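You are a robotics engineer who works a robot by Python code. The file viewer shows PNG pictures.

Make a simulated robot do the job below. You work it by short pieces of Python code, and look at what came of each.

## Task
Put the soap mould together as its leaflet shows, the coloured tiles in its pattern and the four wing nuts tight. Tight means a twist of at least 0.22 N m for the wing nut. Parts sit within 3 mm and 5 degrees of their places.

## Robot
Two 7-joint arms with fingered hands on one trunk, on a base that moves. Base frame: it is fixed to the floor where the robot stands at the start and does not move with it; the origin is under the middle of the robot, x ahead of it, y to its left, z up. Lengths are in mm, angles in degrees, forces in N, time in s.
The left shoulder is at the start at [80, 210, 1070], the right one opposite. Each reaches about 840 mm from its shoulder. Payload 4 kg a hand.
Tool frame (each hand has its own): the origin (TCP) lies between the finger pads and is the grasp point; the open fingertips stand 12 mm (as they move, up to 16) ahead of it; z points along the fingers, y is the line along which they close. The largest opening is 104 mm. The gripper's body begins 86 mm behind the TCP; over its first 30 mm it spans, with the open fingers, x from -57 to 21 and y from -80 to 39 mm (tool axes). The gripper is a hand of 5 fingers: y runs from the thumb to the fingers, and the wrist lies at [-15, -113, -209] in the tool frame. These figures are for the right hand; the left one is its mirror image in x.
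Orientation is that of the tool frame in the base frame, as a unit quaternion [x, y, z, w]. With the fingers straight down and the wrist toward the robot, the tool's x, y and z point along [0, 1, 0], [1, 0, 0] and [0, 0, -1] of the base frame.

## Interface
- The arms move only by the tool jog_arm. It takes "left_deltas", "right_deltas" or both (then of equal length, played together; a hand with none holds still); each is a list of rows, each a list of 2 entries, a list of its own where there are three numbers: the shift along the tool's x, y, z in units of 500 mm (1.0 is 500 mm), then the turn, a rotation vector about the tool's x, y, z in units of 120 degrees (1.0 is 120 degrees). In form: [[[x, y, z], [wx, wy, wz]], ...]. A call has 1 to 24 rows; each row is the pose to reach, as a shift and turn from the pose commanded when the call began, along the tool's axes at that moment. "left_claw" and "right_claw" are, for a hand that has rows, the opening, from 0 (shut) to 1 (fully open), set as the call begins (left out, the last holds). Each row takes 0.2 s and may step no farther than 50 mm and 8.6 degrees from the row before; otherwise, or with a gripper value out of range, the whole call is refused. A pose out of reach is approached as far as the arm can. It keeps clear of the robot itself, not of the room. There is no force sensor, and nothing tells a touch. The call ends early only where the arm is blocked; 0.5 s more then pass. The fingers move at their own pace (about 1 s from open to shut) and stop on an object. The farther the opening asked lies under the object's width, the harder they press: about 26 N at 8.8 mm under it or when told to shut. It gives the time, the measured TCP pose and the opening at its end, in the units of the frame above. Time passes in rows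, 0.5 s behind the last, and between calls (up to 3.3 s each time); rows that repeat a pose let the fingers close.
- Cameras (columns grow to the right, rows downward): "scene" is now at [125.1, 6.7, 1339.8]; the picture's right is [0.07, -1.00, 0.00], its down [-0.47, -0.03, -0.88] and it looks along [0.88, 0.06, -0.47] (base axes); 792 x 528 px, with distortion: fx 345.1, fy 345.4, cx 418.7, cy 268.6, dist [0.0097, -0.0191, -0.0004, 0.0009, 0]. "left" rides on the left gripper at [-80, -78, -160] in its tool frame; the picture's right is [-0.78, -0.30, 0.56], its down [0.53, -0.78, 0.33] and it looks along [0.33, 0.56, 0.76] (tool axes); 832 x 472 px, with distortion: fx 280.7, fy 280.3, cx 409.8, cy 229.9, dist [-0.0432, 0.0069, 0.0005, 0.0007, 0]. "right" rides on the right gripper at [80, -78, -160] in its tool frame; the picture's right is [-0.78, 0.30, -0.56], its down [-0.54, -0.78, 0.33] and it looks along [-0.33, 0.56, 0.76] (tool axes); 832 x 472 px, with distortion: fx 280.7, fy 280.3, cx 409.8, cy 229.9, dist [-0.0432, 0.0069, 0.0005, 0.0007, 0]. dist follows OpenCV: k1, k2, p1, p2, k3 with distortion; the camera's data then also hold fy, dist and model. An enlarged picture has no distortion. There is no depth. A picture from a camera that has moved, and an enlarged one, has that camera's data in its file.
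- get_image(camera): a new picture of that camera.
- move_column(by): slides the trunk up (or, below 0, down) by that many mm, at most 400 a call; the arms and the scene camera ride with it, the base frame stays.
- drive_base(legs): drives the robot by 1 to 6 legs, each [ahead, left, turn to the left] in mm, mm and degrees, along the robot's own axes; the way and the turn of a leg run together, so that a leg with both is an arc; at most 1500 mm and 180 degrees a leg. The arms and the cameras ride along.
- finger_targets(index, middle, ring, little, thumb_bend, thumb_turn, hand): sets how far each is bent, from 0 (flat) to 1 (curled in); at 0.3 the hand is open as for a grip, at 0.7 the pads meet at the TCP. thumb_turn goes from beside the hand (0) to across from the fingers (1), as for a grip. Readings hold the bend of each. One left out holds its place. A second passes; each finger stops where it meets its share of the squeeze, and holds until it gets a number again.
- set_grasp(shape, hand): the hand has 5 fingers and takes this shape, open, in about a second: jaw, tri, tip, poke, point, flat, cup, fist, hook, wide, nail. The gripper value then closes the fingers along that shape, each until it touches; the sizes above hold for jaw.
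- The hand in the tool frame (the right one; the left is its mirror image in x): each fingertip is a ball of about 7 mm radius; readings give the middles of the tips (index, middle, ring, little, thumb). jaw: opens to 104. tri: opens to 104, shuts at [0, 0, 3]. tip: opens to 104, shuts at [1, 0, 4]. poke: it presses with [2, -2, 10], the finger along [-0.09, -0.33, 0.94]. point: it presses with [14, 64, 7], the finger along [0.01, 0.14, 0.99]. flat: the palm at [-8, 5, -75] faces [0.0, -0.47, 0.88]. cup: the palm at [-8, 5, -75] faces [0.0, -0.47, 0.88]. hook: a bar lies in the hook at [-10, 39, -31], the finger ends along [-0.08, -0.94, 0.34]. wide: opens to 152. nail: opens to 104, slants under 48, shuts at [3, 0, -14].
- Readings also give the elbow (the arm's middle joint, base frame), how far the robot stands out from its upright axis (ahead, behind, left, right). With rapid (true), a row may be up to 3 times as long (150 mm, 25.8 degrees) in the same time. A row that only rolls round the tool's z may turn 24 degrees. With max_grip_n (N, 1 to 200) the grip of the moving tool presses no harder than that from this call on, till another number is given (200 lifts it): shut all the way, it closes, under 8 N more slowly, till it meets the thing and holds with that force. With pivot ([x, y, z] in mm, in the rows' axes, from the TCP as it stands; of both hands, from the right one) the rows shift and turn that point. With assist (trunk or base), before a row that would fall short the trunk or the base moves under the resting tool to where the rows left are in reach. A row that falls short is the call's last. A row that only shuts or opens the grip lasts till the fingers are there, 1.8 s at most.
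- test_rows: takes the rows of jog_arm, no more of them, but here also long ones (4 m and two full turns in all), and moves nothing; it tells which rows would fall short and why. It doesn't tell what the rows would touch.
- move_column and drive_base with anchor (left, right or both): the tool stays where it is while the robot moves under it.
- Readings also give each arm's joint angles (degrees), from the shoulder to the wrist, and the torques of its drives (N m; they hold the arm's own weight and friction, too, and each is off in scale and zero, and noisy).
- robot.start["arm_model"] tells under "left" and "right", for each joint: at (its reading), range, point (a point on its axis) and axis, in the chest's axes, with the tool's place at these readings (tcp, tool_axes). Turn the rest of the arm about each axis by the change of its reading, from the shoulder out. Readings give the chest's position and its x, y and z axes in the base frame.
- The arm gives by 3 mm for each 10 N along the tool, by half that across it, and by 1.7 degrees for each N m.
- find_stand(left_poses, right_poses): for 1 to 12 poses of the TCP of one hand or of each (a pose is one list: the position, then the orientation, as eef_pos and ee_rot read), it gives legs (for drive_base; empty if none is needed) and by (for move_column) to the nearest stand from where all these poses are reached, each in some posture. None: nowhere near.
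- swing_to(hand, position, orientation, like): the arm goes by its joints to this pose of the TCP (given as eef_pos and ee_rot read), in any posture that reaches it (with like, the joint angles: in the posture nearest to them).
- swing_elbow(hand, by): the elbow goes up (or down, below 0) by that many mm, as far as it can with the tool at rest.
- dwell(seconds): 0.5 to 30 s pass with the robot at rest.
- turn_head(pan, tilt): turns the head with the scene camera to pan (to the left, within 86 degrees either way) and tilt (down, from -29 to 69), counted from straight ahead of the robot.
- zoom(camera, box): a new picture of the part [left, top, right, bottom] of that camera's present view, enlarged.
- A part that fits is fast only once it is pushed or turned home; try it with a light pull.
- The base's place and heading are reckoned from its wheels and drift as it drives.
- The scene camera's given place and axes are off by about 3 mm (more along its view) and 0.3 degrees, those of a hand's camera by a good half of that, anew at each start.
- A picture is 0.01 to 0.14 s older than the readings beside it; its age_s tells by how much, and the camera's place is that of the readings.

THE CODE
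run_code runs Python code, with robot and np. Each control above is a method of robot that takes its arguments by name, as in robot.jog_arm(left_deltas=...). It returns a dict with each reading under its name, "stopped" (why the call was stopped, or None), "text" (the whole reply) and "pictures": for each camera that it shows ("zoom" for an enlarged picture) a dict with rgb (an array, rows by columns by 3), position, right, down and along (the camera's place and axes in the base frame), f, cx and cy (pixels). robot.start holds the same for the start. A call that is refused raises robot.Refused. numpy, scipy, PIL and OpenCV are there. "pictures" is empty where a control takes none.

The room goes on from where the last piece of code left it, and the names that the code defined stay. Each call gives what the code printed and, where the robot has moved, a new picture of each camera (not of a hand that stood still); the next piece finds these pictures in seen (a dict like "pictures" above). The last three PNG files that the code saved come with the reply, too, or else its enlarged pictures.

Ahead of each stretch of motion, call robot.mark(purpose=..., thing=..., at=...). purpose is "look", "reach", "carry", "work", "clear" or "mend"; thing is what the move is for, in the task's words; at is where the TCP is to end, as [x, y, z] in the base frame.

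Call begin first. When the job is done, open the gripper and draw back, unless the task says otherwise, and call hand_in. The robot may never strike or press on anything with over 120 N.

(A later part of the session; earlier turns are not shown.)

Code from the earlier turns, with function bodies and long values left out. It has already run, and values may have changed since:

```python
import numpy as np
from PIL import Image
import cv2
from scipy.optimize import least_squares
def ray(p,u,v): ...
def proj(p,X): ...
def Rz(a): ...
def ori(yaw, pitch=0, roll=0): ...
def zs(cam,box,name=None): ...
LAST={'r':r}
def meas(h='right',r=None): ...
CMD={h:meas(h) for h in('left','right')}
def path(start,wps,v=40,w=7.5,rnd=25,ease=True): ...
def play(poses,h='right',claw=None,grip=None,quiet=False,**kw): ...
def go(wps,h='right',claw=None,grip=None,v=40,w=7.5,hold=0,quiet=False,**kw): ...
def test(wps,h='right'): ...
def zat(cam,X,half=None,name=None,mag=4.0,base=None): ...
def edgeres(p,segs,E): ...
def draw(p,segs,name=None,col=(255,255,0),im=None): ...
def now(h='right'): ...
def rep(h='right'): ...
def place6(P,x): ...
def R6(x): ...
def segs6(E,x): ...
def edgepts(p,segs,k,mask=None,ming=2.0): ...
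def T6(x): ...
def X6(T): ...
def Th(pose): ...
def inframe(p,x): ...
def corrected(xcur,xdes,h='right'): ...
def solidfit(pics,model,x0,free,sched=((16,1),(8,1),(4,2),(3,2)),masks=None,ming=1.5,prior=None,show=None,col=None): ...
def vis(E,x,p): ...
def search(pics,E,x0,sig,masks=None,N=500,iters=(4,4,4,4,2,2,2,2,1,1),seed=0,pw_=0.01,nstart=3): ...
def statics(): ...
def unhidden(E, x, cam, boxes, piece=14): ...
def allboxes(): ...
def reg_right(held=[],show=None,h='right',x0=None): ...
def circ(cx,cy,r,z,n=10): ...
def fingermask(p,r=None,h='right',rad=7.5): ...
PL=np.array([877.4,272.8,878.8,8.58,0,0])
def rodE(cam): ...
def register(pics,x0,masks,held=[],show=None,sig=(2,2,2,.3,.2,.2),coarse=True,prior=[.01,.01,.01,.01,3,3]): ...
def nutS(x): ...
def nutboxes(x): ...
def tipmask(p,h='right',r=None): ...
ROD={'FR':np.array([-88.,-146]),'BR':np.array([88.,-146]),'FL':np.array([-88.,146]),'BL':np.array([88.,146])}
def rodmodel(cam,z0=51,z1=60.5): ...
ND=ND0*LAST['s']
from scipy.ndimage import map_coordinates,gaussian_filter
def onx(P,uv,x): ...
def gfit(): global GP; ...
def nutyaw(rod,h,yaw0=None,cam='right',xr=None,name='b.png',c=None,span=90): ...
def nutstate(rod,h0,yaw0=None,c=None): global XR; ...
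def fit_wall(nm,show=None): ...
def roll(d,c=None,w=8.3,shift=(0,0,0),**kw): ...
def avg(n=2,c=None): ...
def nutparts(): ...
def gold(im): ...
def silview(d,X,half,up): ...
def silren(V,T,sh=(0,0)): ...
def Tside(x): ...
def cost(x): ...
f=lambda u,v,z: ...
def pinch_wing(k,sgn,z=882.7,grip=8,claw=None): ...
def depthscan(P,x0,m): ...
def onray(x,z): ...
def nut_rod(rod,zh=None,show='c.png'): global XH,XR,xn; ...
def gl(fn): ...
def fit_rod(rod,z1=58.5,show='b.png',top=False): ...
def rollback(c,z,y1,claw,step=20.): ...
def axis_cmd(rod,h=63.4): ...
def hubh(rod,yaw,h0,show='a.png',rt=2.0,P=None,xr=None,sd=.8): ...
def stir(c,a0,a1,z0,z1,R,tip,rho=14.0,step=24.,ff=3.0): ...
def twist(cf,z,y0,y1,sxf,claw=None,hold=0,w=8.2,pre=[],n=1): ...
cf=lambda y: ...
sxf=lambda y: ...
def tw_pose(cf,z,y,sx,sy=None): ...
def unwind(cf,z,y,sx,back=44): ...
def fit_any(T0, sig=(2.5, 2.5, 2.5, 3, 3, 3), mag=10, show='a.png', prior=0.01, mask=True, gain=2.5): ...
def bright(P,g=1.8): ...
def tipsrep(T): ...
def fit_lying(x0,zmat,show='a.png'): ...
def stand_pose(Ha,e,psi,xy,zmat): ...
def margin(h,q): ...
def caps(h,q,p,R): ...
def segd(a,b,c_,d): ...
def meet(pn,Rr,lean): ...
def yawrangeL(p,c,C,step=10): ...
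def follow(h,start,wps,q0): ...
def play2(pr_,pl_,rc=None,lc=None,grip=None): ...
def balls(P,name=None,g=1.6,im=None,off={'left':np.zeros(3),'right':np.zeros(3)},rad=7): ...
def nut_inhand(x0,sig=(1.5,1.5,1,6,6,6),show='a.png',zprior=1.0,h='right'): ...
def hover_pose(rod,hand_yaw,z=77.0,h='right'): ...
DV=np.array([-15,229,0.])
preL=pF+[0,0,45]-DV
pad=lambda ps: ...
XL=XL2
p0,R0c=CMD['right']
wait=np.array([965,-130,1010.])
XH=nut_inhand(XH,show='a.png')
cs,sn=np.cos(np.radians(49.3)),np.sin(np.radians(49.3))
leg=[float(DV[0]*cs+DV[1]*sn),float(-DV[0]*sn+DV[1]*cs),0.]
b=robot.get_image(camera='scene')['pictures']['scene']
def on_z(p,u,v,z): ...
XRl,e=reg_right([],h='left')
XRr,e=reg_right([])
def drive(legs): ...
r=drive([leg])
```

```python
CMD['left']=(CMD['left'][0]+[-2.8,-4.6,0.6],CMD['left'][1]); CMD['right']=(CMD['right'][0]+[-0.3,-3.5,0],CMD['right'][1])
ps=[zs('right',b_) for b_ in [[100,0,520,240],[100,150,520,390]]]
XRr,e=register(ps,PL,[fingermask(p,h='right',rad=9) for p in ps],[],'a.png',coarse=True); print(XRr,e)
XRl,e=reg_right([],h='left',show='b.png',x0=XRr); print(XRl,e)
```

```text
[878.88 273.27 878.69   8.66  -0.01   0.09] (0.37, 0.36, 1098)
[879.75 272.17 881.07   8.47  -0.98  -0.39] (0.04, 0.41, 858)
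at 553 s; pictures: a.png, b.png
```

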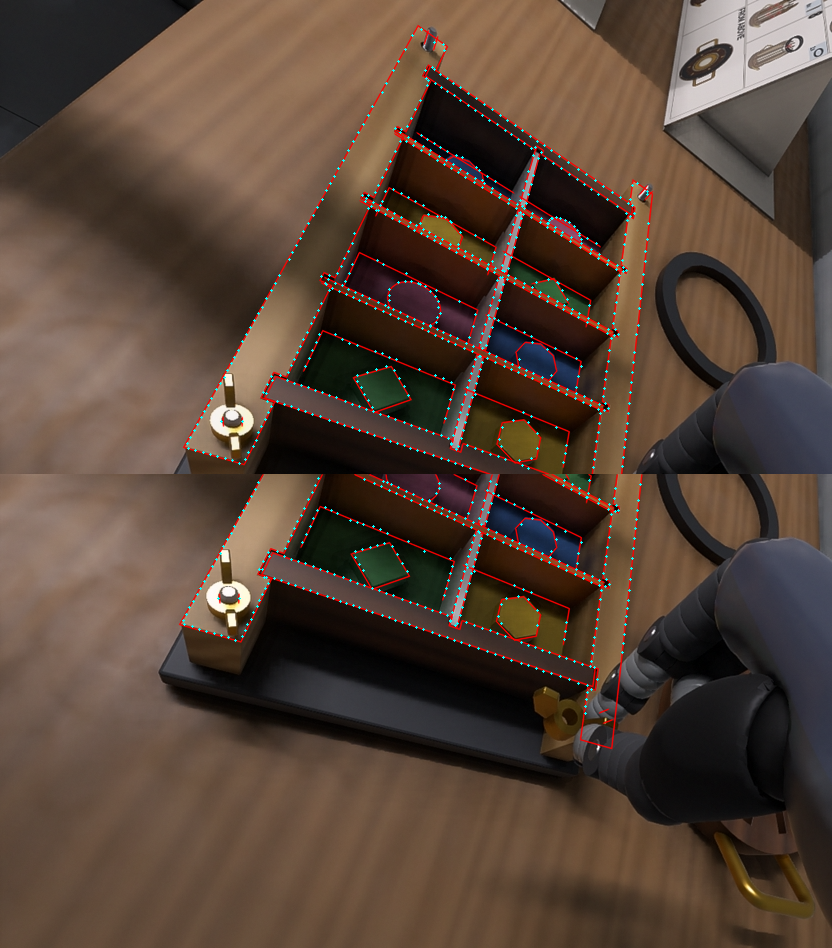

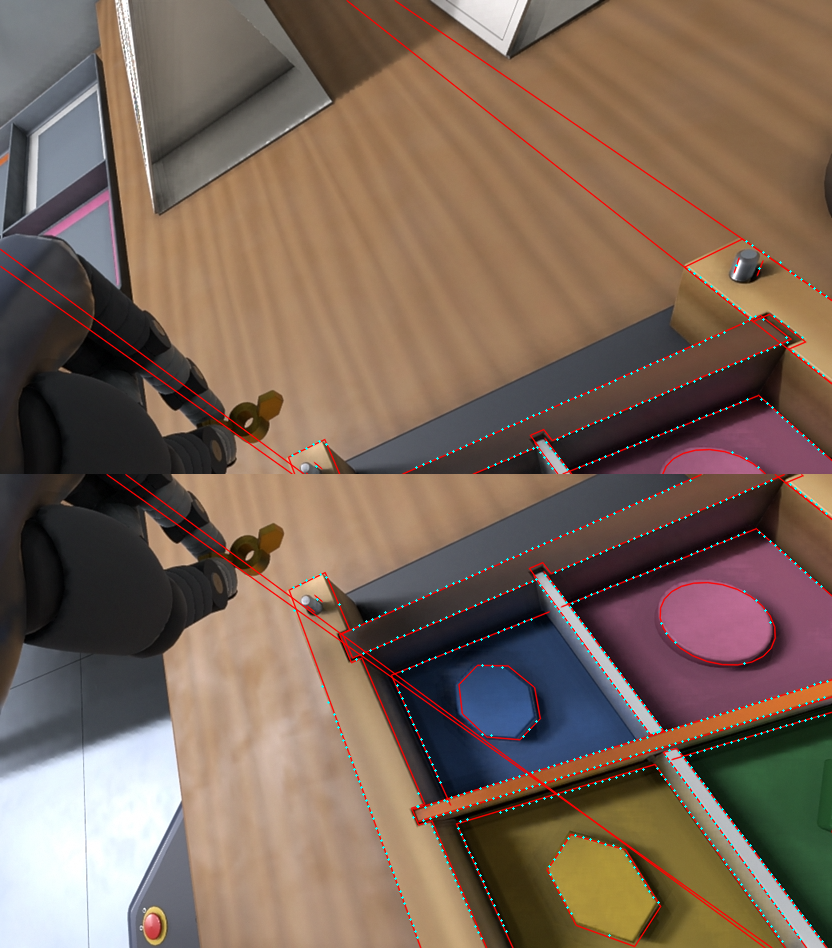

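```python
PL=np.array([878.6,273.2,878.8,8.62,0,0])
def reg_hand(h,x0=None,show=None,boxes=None,coarse=True):
    x0=np.array(PL if x0 is None else x0,float); b=robot.get_image(camera=h)['pictures'][h]
    if boxes is None: boxes=[[100,60,520,300],[100,232,520,472]] if h=='right' else [[400,120,832,365],[400,227,832,472]]
    ps=[zs(h,bb) for bb in boxes]; masks=[fingermask(p,h=h,rad=9) for p in ps]
    q=inframe(ps[0],x0); cam=q['position']; al=inframe(b,x0)['along']
    E=unhidden(statics(),np.zeros(6),cam,allboxes(),piece=20)+unhidden(rodE(cam),np.zeros(6),cam,allboxes(),piece=15)
    ok=lambda v:(v-cam)@al>.45*np.linalg.norm(v-cam)
    E=[e for e in E if ok(e[0]) and ok(e[1])]
    x,sc=search(ps,E,x0,(2,2,2,.3,.2,.2),masks,N=300,iters=(4,4,2,2,2,1),nstart=1) if coarse else (x0,0)
    x,e,n=solidfit(ps,lambda x:E,x,range(6),sched=((4,2),(3,2),(2.5,2),(2.5,2)),masks=masks,prior=[.01,.01,.01,.01,3,3],show=show)
    return x,(float(sc),e,n)
XRl,e=reg_hand('left',[880.7,271.8,880.5,8.76,-.05,-.11],show='b.png'); print(XRl,e)
XL=nut_inhand(XL,h='left',show='a.png',zprior=1)
```

```text
[879.5  271.89 882.71   8.64  -1.22  -0.16] (0.25, 0.37, 1295)
nut in hand [  0.23 -13.95  -8.84  85.86   5.46  -5.96] 0.29 0.37 78
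at 553 s; pictures: b.png, a.png
```

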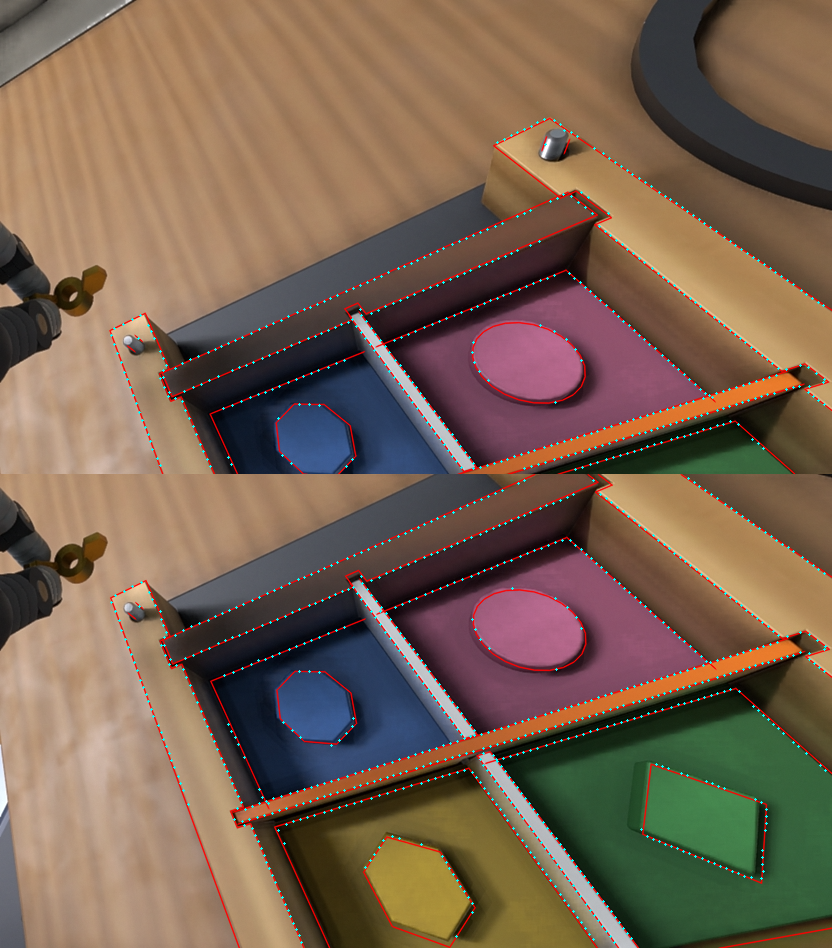

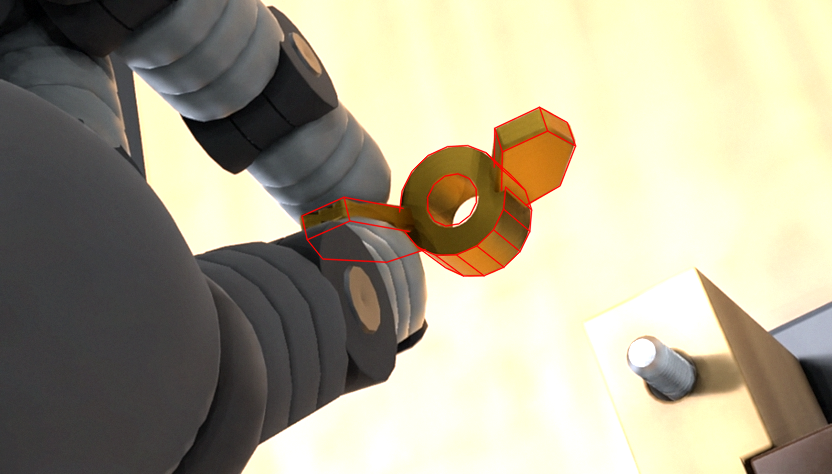

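```python
def reg_hand(h,x0=None,show=None,boxes=None,coarse=True,tp=3):
    x0=np.array(PL if x0 is None else x0,float); b=robot.get_image(camera=h)['pictures'][h]
    if boxes is None: boxes=[[100,60,520,300],[100,232,520,472]] if h=='right' else [[400,120,832,365],[400,227,832,472]]
    ps=[zs(h,bb) for bb in boxes]; masks=[fingermask(p,h=h,rad=9) for p in ps]
    q=inframe(ps[0],x0); cam=q['position']; al=inframe(b,x0)['along']
    E=unhidden(statics(),np.zeros(6),cam,allboxes(),piece=20)+unhidden(rodE(cam),np.zeros(6),cam,allboxes(),piece=15)
    ok=lambda v:(v-cam)@al>.45*np.linalg.norm(v-cam)
    E=[e for e in E if ok(e[0]) and ok(e[1])]
    x,sc=search(ps,E,x0,(2,2,2,.3,0,0),masks,N=300,iters=(4,4,2,2,2,1),nstart=1) if coarse else (x0,0)
    x,e,n=solidfit(ps,lambda x:E,x,range(6) if tp<100 else range(4),sched=((4,2),(3,2),(2.5,2),(2.5,2)),masks=masks,prior=[.01,.01,.01,.01,tp,tp][:6 if tp<100 else 4],show=show)
    return x,(float(sc),e,n)
tipw=lambda X:X[:3]+R6(X)@np.r_[ROD['FL'],63.4]
X2,e=reg_hand('left',[880.7,271.8,880.5,8.76,-.05,-.11],show='b.png',tp=999); print(X2,e)
print(tipw(XRl),tipw(X2),tipw(XRr))
for i in range(2):
    x=nut_inhand(XL,h='left',show=None,zprior=0.02,sig=(.5,.5,2,2,2,2))
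    x=nut_inhand(XH,h='right',show=None,zprior=0.02,sig=(.5,.5,2,2,2,2))
for X in (XRl,X2): print(X6(np.linalg.inv(T6(X))@Th(now('left'))@T6(XL)))
```

```text
[879.55 272.84 880.83   8.75  -0.05  -0.11] (0.25, 0.48, 1181)
[770.2  404.29 942.72] [770.24 403.8  943.93] [770.   404.38 942.2 ]
nut in hand [  0.29 -13.87  -9.01  85.98   5.53  -6.17] 0.3 0.32 77
nut in hand [-1.36 12.96 -5.05 94.8   7.03 -0.3 ] 0.26 0.47 75
nut in hand [  0.27 -13.87  -8.95  85.87   5.74  -6.27] 0.3 0.32 81
nut in hand [-1.36 12.96 -5.05 94.92  7.15 -0.39] 0.27 0.42 75
[-88.47 146.   121.34 177.37  -2.99  -2.42]
[-88.49 147.68 120.12 177.21  -1.82  -2.32]
at 553 s; pictures: b.png
```

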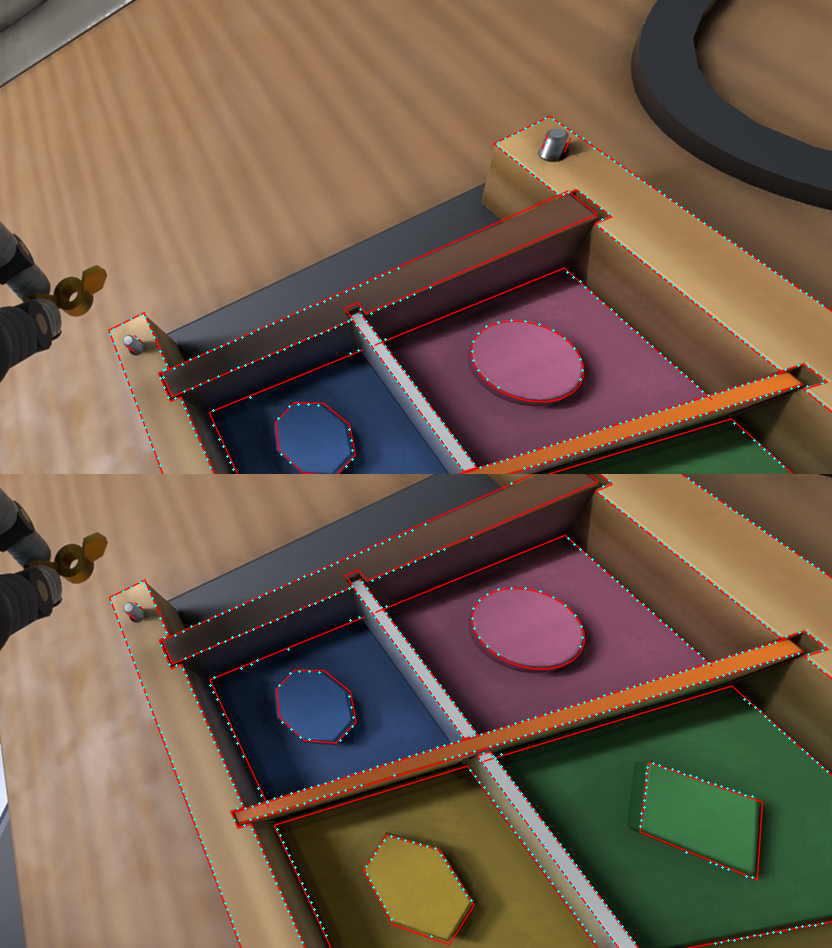

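```python
xc=np.array([-88.5,146.9,120.6,177.3,-1.9,-2.3]); p1,R1=corrected(xc,[-88,146,77,177.3,0,0],h='left')
print(p1-CMD['left'][0]); test([(p1,R1)],h='left')
robot.mark(purpose='carry',thing='wing nut onto the front left rod',at=p1.round(0).tolist())
r=go([(p1+[0,0,12],R1,18),(p1,R1,8)],h='left'); print(r['left_fingertips'])
XR,e=reg_hand('left',X2,show='b.png',tp=30); print(XR,e,tipw(XR))
XL=nut_inhand(XL,h='left',show='a.png',zprior=.3)
xn=X6(np.linalg.inv(T6(XR))@Th(now('left'))@T6(XL)); print(xn)
Pq=zat('right',tipw(XR),mag=10,name='c.png')
```

```text
[  0.26  -0.58 -44.18]
every row is in reach
left fingertips at the last pose, as now bent (base frame): [[755.0, 410.0, 962.0], [742.0, 391.0, 1018.0], [725.0, 386.0, 1024.0], [714.0, 382.0, 1027.0], [756.0, 396.0, 961.0]]
left t=554.4 cam-tcp [754.51 401.57 963.11] yaw 100.1 errcam [-0.46 -1.12 -1.04] errmeas [-0.27 -1.9  -0.05] rot [ 0.11 -0.35  0.12] grip 0.1 q [-68, 49, 14, 61, -56, -109, 92] tq [-0.06, 11.72, -2.84, 4.42, -0.8, 0.05, 0.15] 
[[-1.8, 8.3, 4.1], [8.6, -3.2, -55.0], [25.1, -4.9, -63.2], [35.4, -7.4, -67.6], [-0.5, -6.1, 2.6]]
[879.4  273.89 880.8    8.85  -0.06  -0.22] (0.23, 0.47, 1228) [769.75 404.64 943.72]
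nut in hand [  0.23 -13.93  -8.9   85.86   5.28  -5.59] 0.25 0.36 73
[-88.64 146.48  75.59 177.11  -0.09   0.4 ]
at 554 s; pictures: scene, left, b.png, a.png, c.png
```

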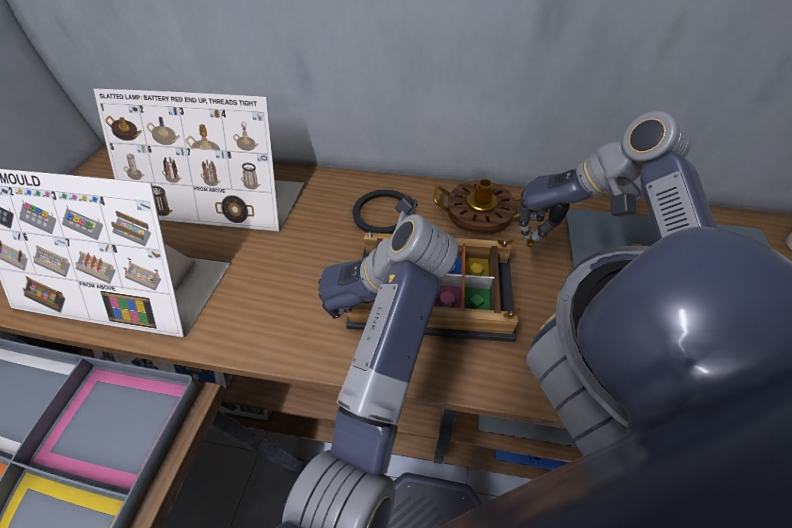

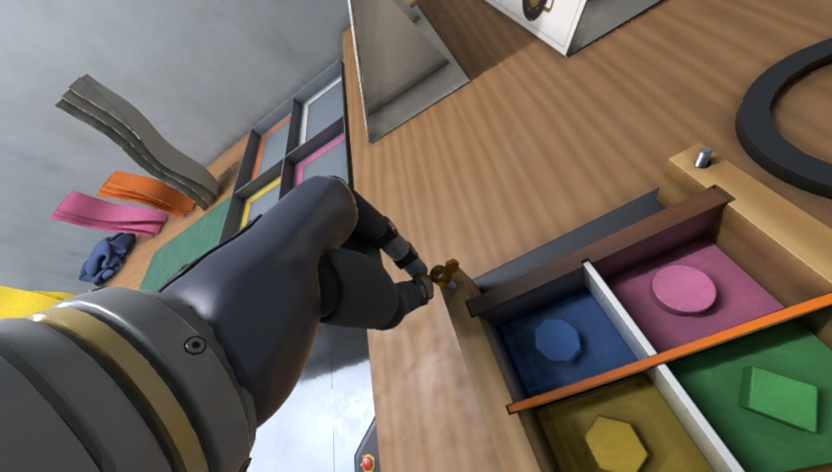

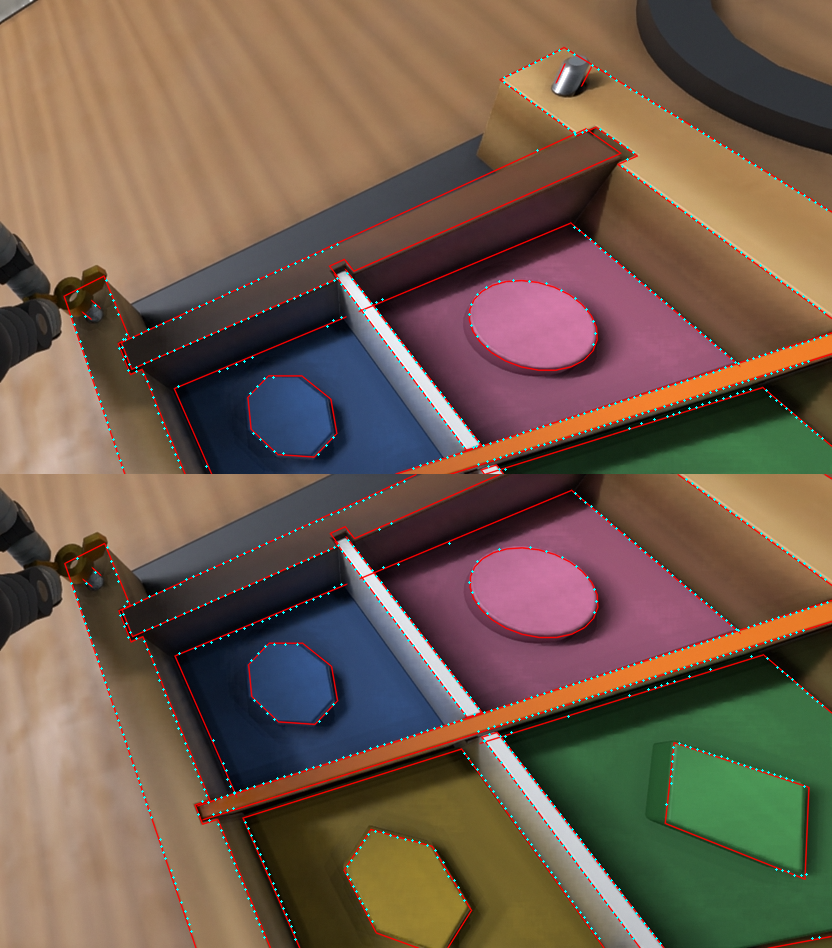

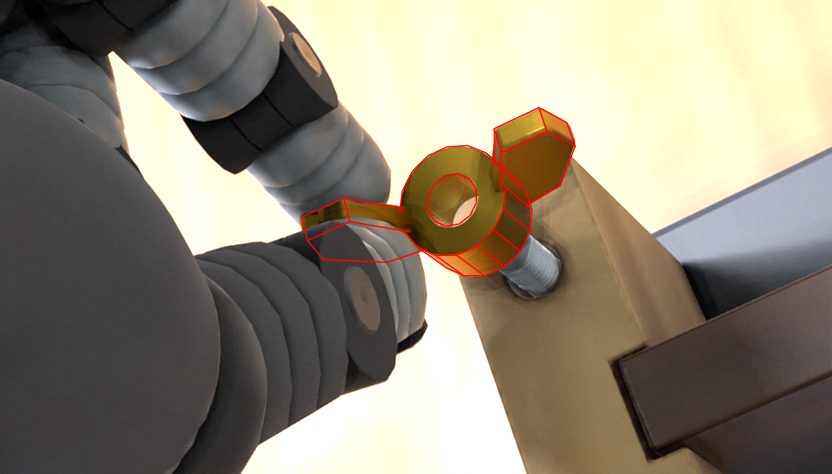

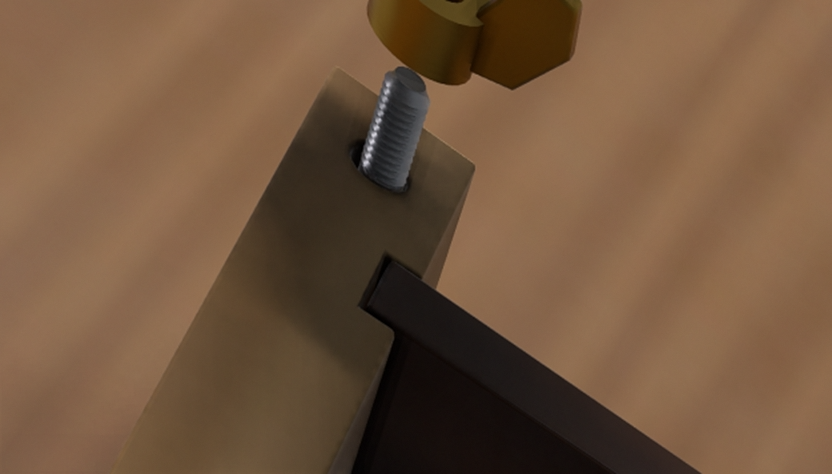

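```python
def gainP(P,g): P=dict(P); P['rgb']=(np.clip(P['rgb']/255.*g,0,1)*255).astype(np.uint8); return P
Tnw=Th(now('left'))@T6(XL); xw=X6(Tnw); rt=tipw(XR)
Pq=gainP(zat('right',rt+[0,0,3],mag=18),2.2); E=unhidden(nutS(xw),xw,Pq['position'],nutboxes(xw),piece=2.5)
im=draw(Pq,segs6(E,xw)[vis(E,xw,Pq)>0],col=(255,0,0),im=Pq['rgb'].copy()); xr=np.r_[rt[:2],rt[2]-63.4,0,0,0]
draw(Pq,list(segs6(rodmodel(Pq['position']-xr[:3],50,62.4)(np.zeros(6)),xr))+list(segs6(circ(0,0,2,63.4,24)+circ(0,0,3,62.4,24),xr)),'a.png',col=(0,255,0),im=im)
```

```text
at 554 s; pictures: a.png
```

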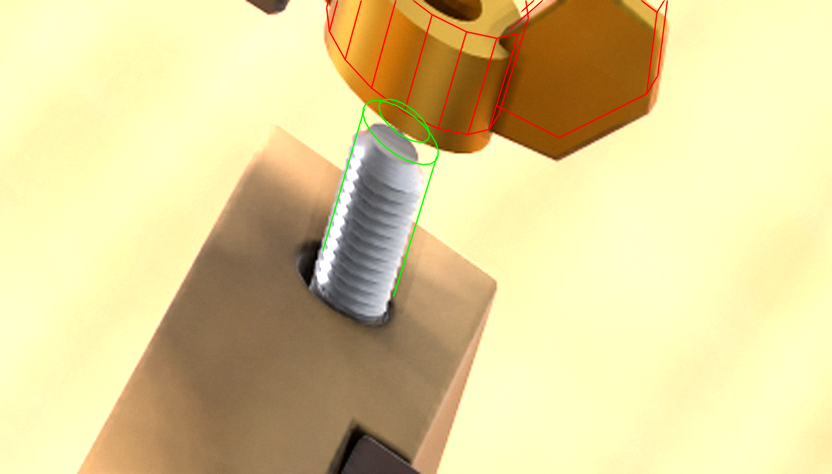

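```python
def rod_lat(P,base,z0=53.5,z1=58.5,show=None):
    # base: world point of the rod's axis at plate height 0; returns lateral shift s, lateral dir t
    d=(np.array(P['position'])[:2]-base[:2]); d/=np.linalg.norm(d); t=np.array([-d[1],d[0],0])
    I=np.log(P['rgb'].astype(float)+12); G=np.sqrt(sum(gaussian_filter(I,(1.5,1.5,0),order=o)**2 for o in((0,1,0),(1,0,0))).sum(-1)); zz=np.linspace(z0,z1,20); ss=np.arange(-2.5,2.5,.02)
    line=lambda s:proj(P,base+s*t+np.outer(zz,[0,0,1]))
    sc=[sum(np.sqrt(map_coordinates(G,line(s+k*2.95)[:,::-1].T,order=1)).mean() for k in(1,-1)) for s in ss]; s=ss[int(np.argmax(sc))]
    im=P['rgb'].copy()
    for k in(1,-1): a_=line(s+k*2.95); cv2.line(im,tuple(a_[0].round().astype(int).tolist()),tuple(a_[-1].round().astype(int).tolist()),(0,255,0),1)
    return s,t,im
def nut_lat(P,xw,mask=None,im=None):
    E=unhidden(nutS(xw),xw,P['position'],nutboxes(xw),piece=2.5)
    x,sc=search([P],E,xw,(1.5,1.5,1.5,0,0,0),[mask]); 
    x,e,n=solidfit([P],lambda x:E,x,range(3),sched=((6,2),(4,2),(3,2)),masks=[mask],prior=[.3]*6)
    im=draw(P,segs6(E,x)[vis(E,x,P)>0],col=(255,0,0),im=im); return x,e,n,im
def two_view(rod,z1L=57):
    rt=XR[:3]+R6(XR)@np.r_[ROD[rod],63.4]; base=rt-[0,0,63.4]; xw=X6(Th(now('left'))@T6(XL)); A=[];B=[]
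    for cam,g,mag,z1,nm in(('right',1.6,14,60,'a.png'),('left',1.4,12,z1L,'b.png')):
        P=gainP(zat(cam,rt+[0,0,3],mag=mag),g); s,t,im=rod_lat(P,base,52.5,z1); x,e,n,im=nut_lat(P,xw,tipmask(P,'left') if cam=='left' else None,im)
        Image.fromarray(im).save(nm); lat=(x[:3]-base)@t-s; print(cam,'rod s',round(s,2),'nut shift',(x-xw)[:3].round(2),e,n,'lateral nut-rod',round(lat,2),t.round(2)); A.append(t[:2]); B.append(lat)
    off=np.linalg.solve(A,B); print('nut - rod (world xy)',off,' one-camera',(xw[:3]-base).round(2)); return off
off=two_view('FL')
```

```text
right rod s -0.24 nut shift [ 1.87 -6.66  2.56] 0.67 76 lateral nut-rod -0.21 [0.97 0.24 0.  ]
left rod s -0.52 nut shift [ 0.02 -0.13  0.21] 0.61 175 lateral nut-rod 0.08 [0.8  0.59 0.  ]
nut - rod (world xy) [-0.37  0.63]  one-camera [-0.76  0.38 75.59]
at 554 s; pictures: a.png, b.png
```

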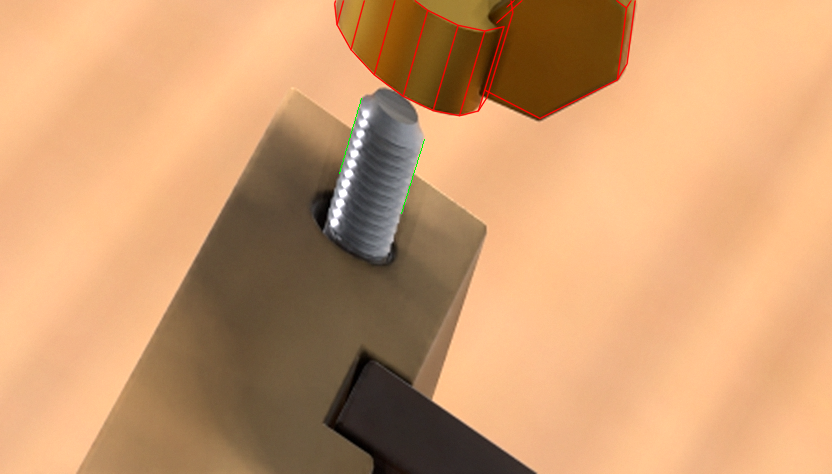

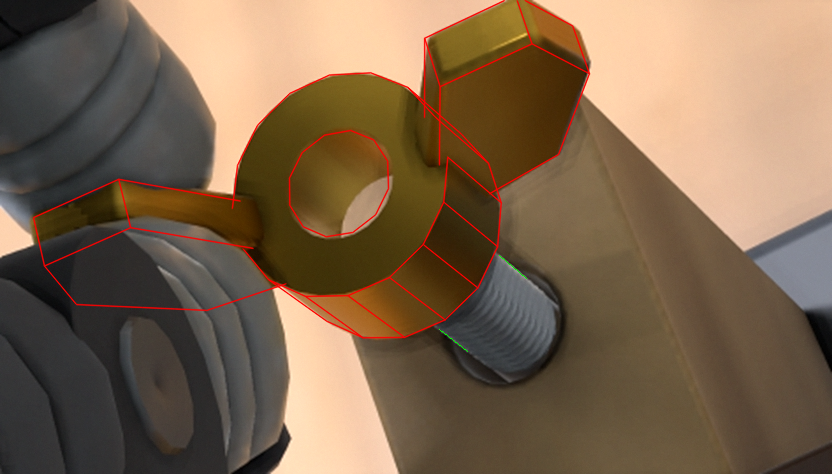

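```python
p0,R0c=CMD['left']; d=np.array([0.36,-0.62,0])
r=play([(p0+d+[0,0,-z],R0c) for z in(1.2,3,5,6.5,7.6)],h='left'); print(r['left_fingertips'])
XR,e=reg_hand('left',XR,tp=30); print(XR,e,tipw(XR))
XL0=XL.copy(); XL=nut_inhand(XL,h='left',show='c.png',zprior=.3); print('change',XL-XL0)
off=two_view('FL',z1L=54)
```

```text
left t=555.9 cam-tcp [754.95 402.6  956.46] yaw 100.1 errcam [-0.39  0.53 -0.1 ] errmeas [-1.73 -0.88  1.65] rot [ 0.07 -0.27  0.09] grip 0.1 q [-68, 49, 14, 60, -56, -108, 93] tq [0.55, 11.39, -2.58, 4.0, -0.61, 0.27, 0.09] 
[[-1.8, 8.3, 4.1], [8.6, -3.2, -55.0], [25.1, -4.9, -63.2], [35.4, -7.4, -67.6], [-0.5, -6.1, 2.6]]
[878.85 274.9  879.97   8.82  -0.08  -0.26] (0.23, 0.46, 1262) [769.21 405.73 942.77]
nut in hand [ -0.21 -14.24  -7.01  84.41   7.78  -1.64] 0.25 0.47 77
change [-0.44 -0.32  1.89 -1.45  2.5   3.94]
right rod s 0.04 nut shift [ 1.65 -4.64  0.59] 0.69 121 lateral nut-rod 0.77 [0.97 0.24 0.  ]
left rod s -1.38 nut shift [-0.12  0.24 -0.48] 0.63 176 lateral nut-rod 1.59 [0.8 0.6 0. ]
nut - rod (world xy) [0.19 2.4 ]  one-camera [ 0.4  -0.26 71.73]
at 556 s; pictures: scene, left, c.png, a.png, b.png
```

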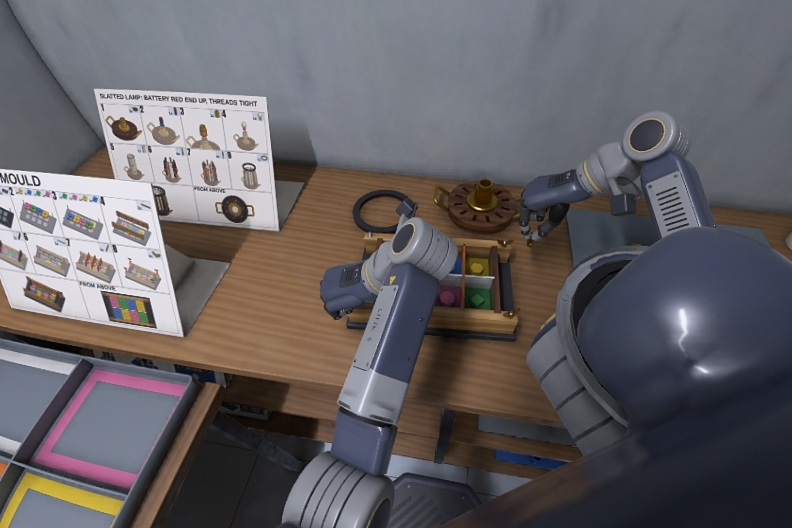

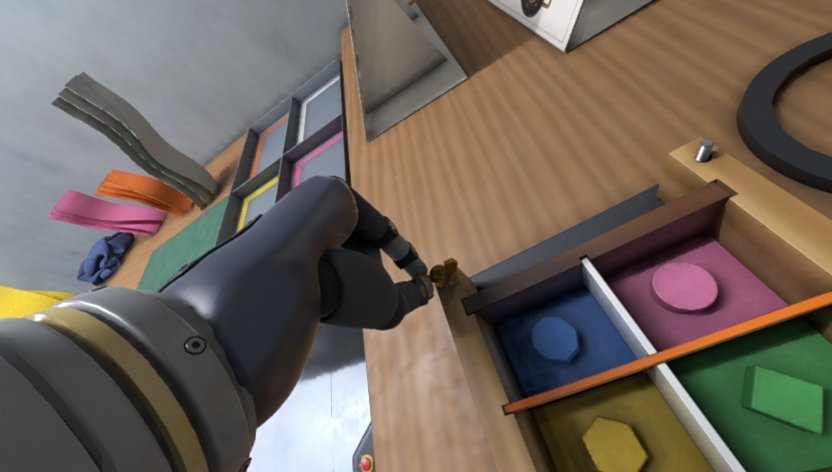

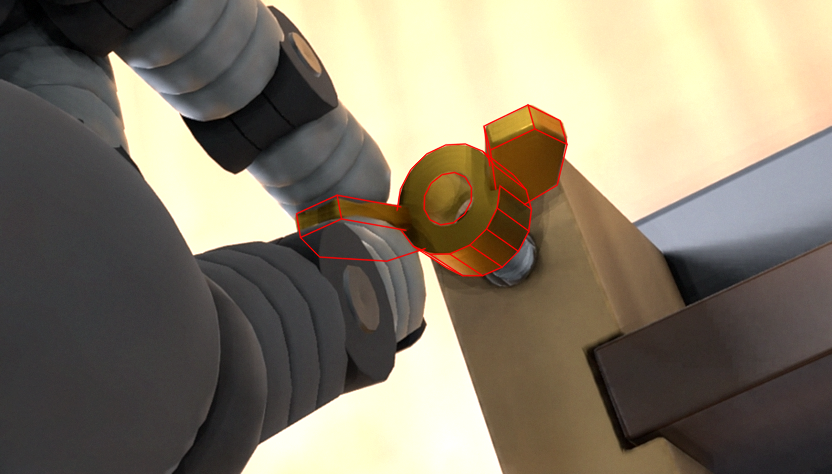

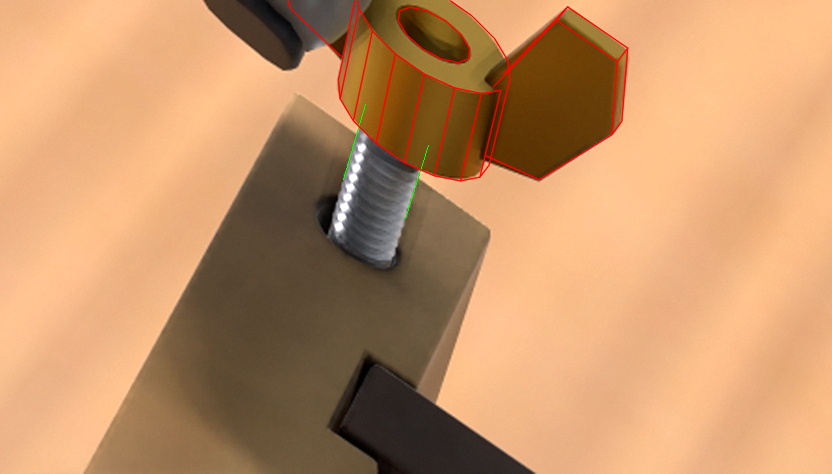

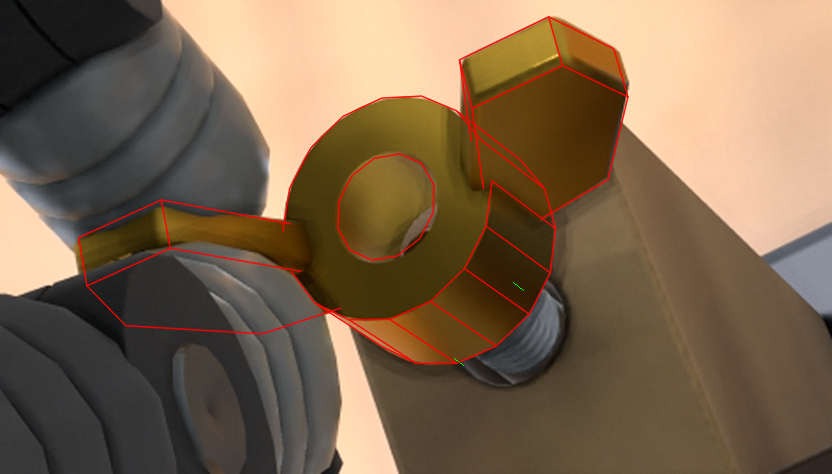

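```python
def joint_nut(rod,x0,prior=.02):
    global XRr
    ps=[zs('right',b_) for b_ in [[100,0,520,240],[230,0,440,120]]]
    XRr,e=register(ps,XRr,[fingermask(p,h='right',rad=9) for p in ps],[],None,coarse=False); print('XRr',XRr,e)
    Q=[];M=[]
    for cam,X,g,mag in(('right',XRr,1.6,14),('left',XR,1.4,12)):
        P=gainP(zat(cam,X[:3]+R6(X)@np.r_[ROD[rod],64],mag=mag),g); Q.append(inframe(P,X)); M.append(tipmask(P,'left') if cam=='left' else None)
    s,t,_=rod_lat(Q[0],np.r_[ROD[rod],0.],52.5,58); Q[0]['position']=Q[0]['position']-s*t; print('right rod s',s)
    x=np.array(x0,float)
    for sch in(((10,2),(6,2)),((4,2),(3,2))):
        def one(q,m,x):
            E=unhidden(nutS(x),x,q['position'],nutboxes(x),piece=2.5); sg=segs6(E,x); v=vis(E,x,q); i=np.where(v>0)[0]; return E,i,sg
        for k,_ in sch:
            D=[]
            for q,m in zip(Q,M):
                E,i,sg=one(q,m,x); e=edgepts(q,sg[i],k,m,1.5); e[:,0]=i[e[:,0].astype(int)]; D.append((q,E,e))
            fs=max(.7,k/4)
            def g_(y):
                d=np.concatenate([edgeres(q,segs6(E,y),e) for q,E,e in D]); return np.r_[np.sign(d)*fs*np.sqrt(np.log1p((d/fs)**2)),prior*(y-x0)]
            s_=least_squares(g_,x); x=s_.x
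    for (q,E,e),nm in zip(D,('a.png','b.png')):
        im=draw(q,segs6(E,x)[vis(E,x,q)>0],col=(255,0,0),im=q['rgb'].copy()); xr=np.r_[ROD[rod],0,0,0,0]
        draw(q,list(segs6(rodmodel(q['position'],50,61.6)(xr),xr))+list(segs6(circ(0,0,2,63.4,24)+circ(0,0,4,50,24),xr)),nm,col=(0,255,0),im=im)
    print('nut',x,'res',np.median(abs(s_.fun)).round(2),'base',place6([[0,0,-ND[1]]],x)[0]); return x
xn=X6(np.linalg.inv(T6(XR))@Th(now('left'))@T6(XL)); print(xn)
xj=joint_nut('FL',xn-[0,0,.5,0,0,0])
```

```text
[-87.61 145.67  71.73 175.29   2.26   4.07]
XRr [878.83 273.5  878.52   8.67  -0.25   0.26] (0.0, 0.35, 1229)
right rod s -0.5399999999999983
nut [-87.73 146.01  71.02 176.16   1.87   3.54] res 0.6 base [-87.26 145.72  63.13]
at 556 s; pictures: a.png, b.png
```

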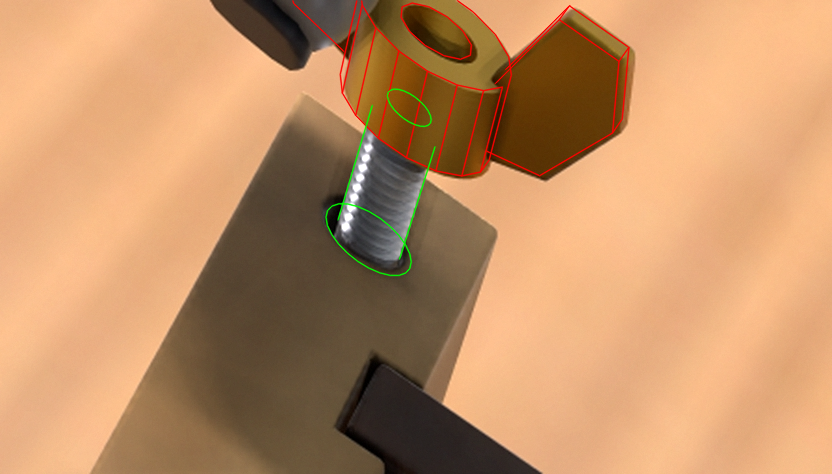

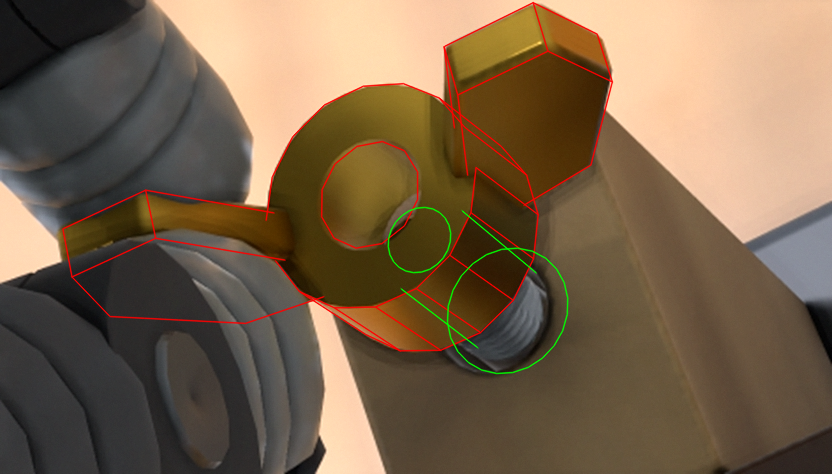

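```python
xc=xj+[.25,.1,0,0,0,0]; p1,R1=corrected(xc,[-88,146,71.5,xj[3],0,0],h='left'); print(p1-CMD['left'][0])
robot.mark(purpose='mend',thing='wing nut: centre it on the front left rod',at=p1.round(0).tolist())
b0=now('left')[0]
r=play(path(CMD['left'],[(p1,R1)],v=1,w=2.2,ease=False),h='left'); print(r['left_fingertips'],now('left')[0]-b0)
XR,e=reg_hand('left',XR,tp=30); print(XR,e,tipw(XR))
XL0=XL.copy(); XL=nut_inhand(XL,h='left',show='c.png',zprior=.3); print('change',XL-XL0)
xn=X6(np.linalg.inv(T6(XR))@Th(now('left'))@T6(XL)); print(xn); xj=joint_nut('FL',xn-[0,0,.5,0,0,0])
```

```text
[-0.03 -0.39  1.35]
left t=556.7 cam-tcp [756.52 401.24 958.79] yaw 99.8 errcam [ 1.22 -0.45  0.89] errmeas [-1.5  -0.48  0.7 ] rot [ 0.07 -0.43  0.05] grip 0.1 q [-67, 52, 14, 55, -57, -110, 92] tq [0.02, 12.59, -2.82, 3.9, -0.91, -0.13, 0.08] 
[[-1.8, 8.3, 4.1], [8.6, -3.2, -55.0], [25.1, -4.9, -63.2], [35.4, -7.4, -67.6], [-0.5, -6.1, 2.6]] [ 1.57 -1.37  2.34]
[879.88 274.22 881.44   8.85  -0.2   -0.28] (0.24, 0.39, 1320) [770.12 405.11 943.9 ]
nut in hand [ -0.12 -13.97  -8.4   84.79   7.48  -5.62] 0.25 0.35 78
change [ 0.09  0.27 -1.39  0.38 -0.3  -3.97]
[-87.59 145.28  70.74 176.1    0.04  -3.26]
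XRr [878.85 273.44 878.7    8.66  -0.25   0.23] (0.0, 0.36, 1227)
right rod s -0.5399999999999983
nut [-87.65 145.43  70.43 176.4   -0.21  -3.3 ] res 0.56 base [-88.1  145.49  62.53]
at 557 s; pictures: scene, left, c.png, a.png, b.png
```

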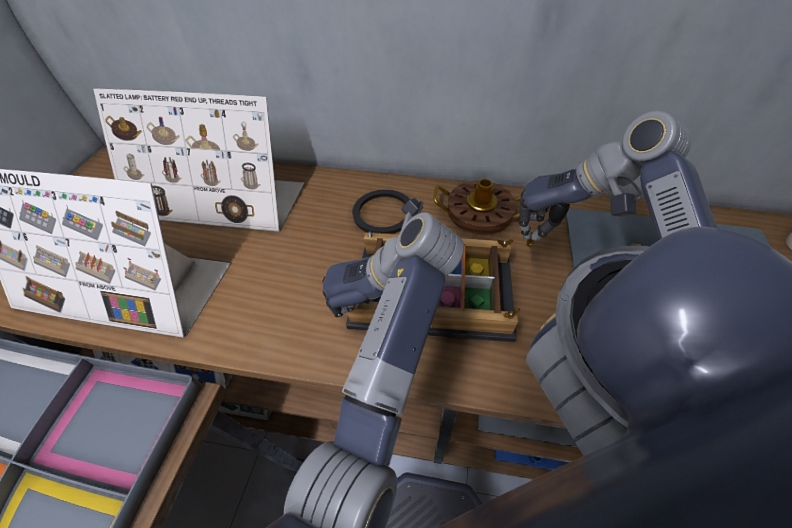

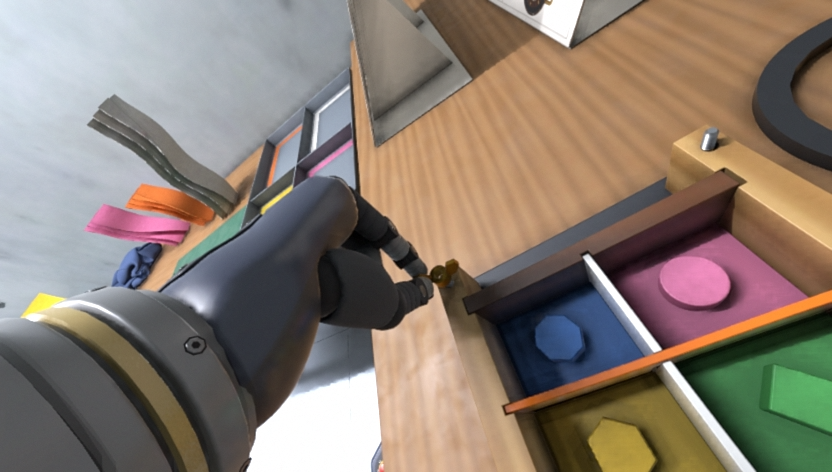

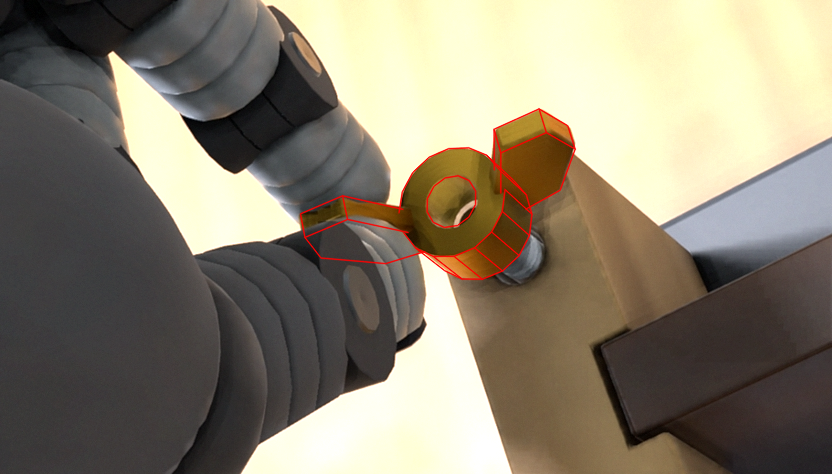

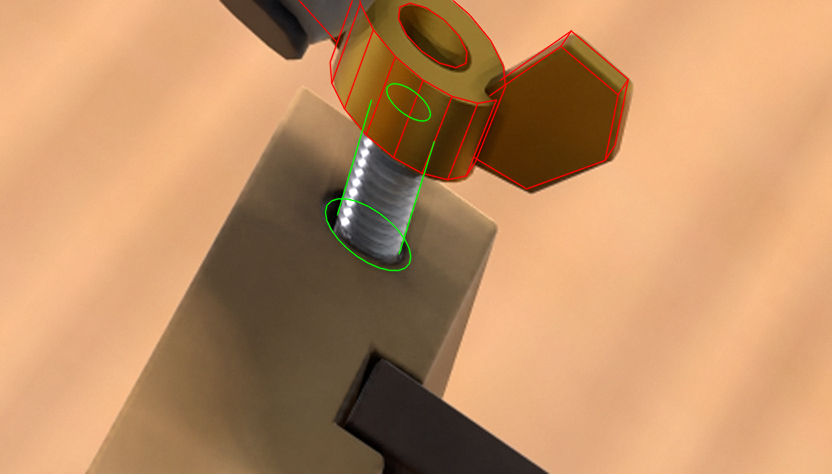

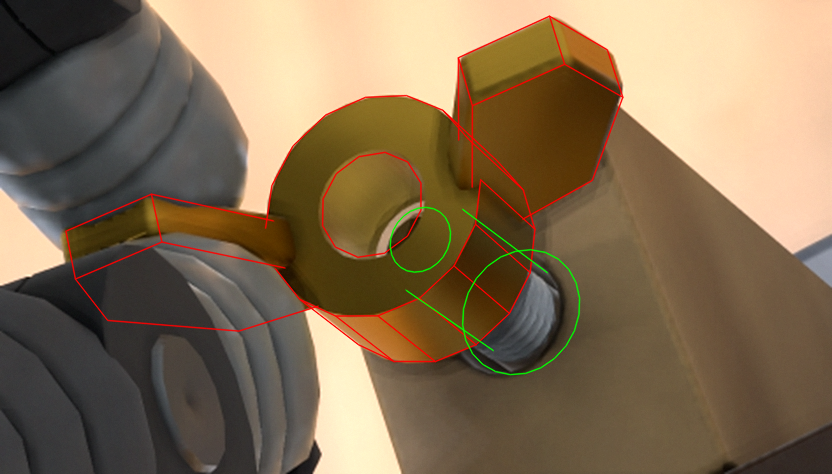

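```python
def meas_FL(show='c.png'):
    global XR,XL,xn,xj
    XR,e=reg_hand('left',XR,tp=30); print(XR,e,tipw(XR))
    XL0=XL.copy(); XL=nut_inhand(XL,h='left',show=show,zprior=.3); print('change',XL-XL0)
    xn=X6(np.linalg.inv(T6(XR))@Th(now('left'))@T6(XL)); print(xn); xj=joint_nut('FL',xn-[0,0,.3,0,0,0])
p1,R1=corrected(xj,[-88.35,145.7,70.45,xj[3],0,-.3],h='left'); print(p1-CMD['left'][0])
robot.mark(purpose='carry',thing='wing nut onto the front left rod',at=(p1-[0,0,3]).round(0).tolist())
r=play(path(CMD['left'],[(p1,R1)],v=1,w=1.8,ease=False)+[(p1-[0,0,z],R1) for z in(1,2,3)],h='left'); print(r['left_fingertips'])
meas_FL()
```

```text
[-1.17  0.15 -0.77]
left t=558.2 cam-tcp [754.97 400.74 955.36] yaw 100.0 errcam [ 0.84 -1.1   1.23] errmeas [-0.24 -1.84  2.17] rot [ 0.15 -0.23 -0.05] grip 0.1 q [-68, 49, 14, 59, -57, -108, 94] tq [-0.37, 11.27, -2.89, 4.45, -0.8, -0.06, 0.18] 
[[-1.8, 8.3, 4.1], [8.6, -3.2, -55.0], [25.1, -4.9, -63.2], [35.4, -7.4, -67.6], [-1.0, -6.4, 2.5]]
[879.85 273.05 881.57   8.69  -0.3   -0.3 ] (0.25, 0.42, 1376) [770.43 404.35 943.75]
nut in hand [ -0.53 -14.07  -8.84  84.8    5.85  -5.64] 0.24 0.4 78
change [-0.41 -0.1  -0.44  0.02 -1.63 -0.03]
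[-88.89 145.41  67.7  176.18  -1.58  -0.5 ]
XRr [878.88 273.33 878.65   8.67  -0.25   0.27] (0.0, 0.36, 1223)
right rod s -0.5399999999999983
nut [-88.96 145.63  67.33 176.38  -1.78  -0.67] res 0.57 base [-89.04 145.88  59.43]
at 558 s; pictures: scene, left, c.png, a.png, b.png
```

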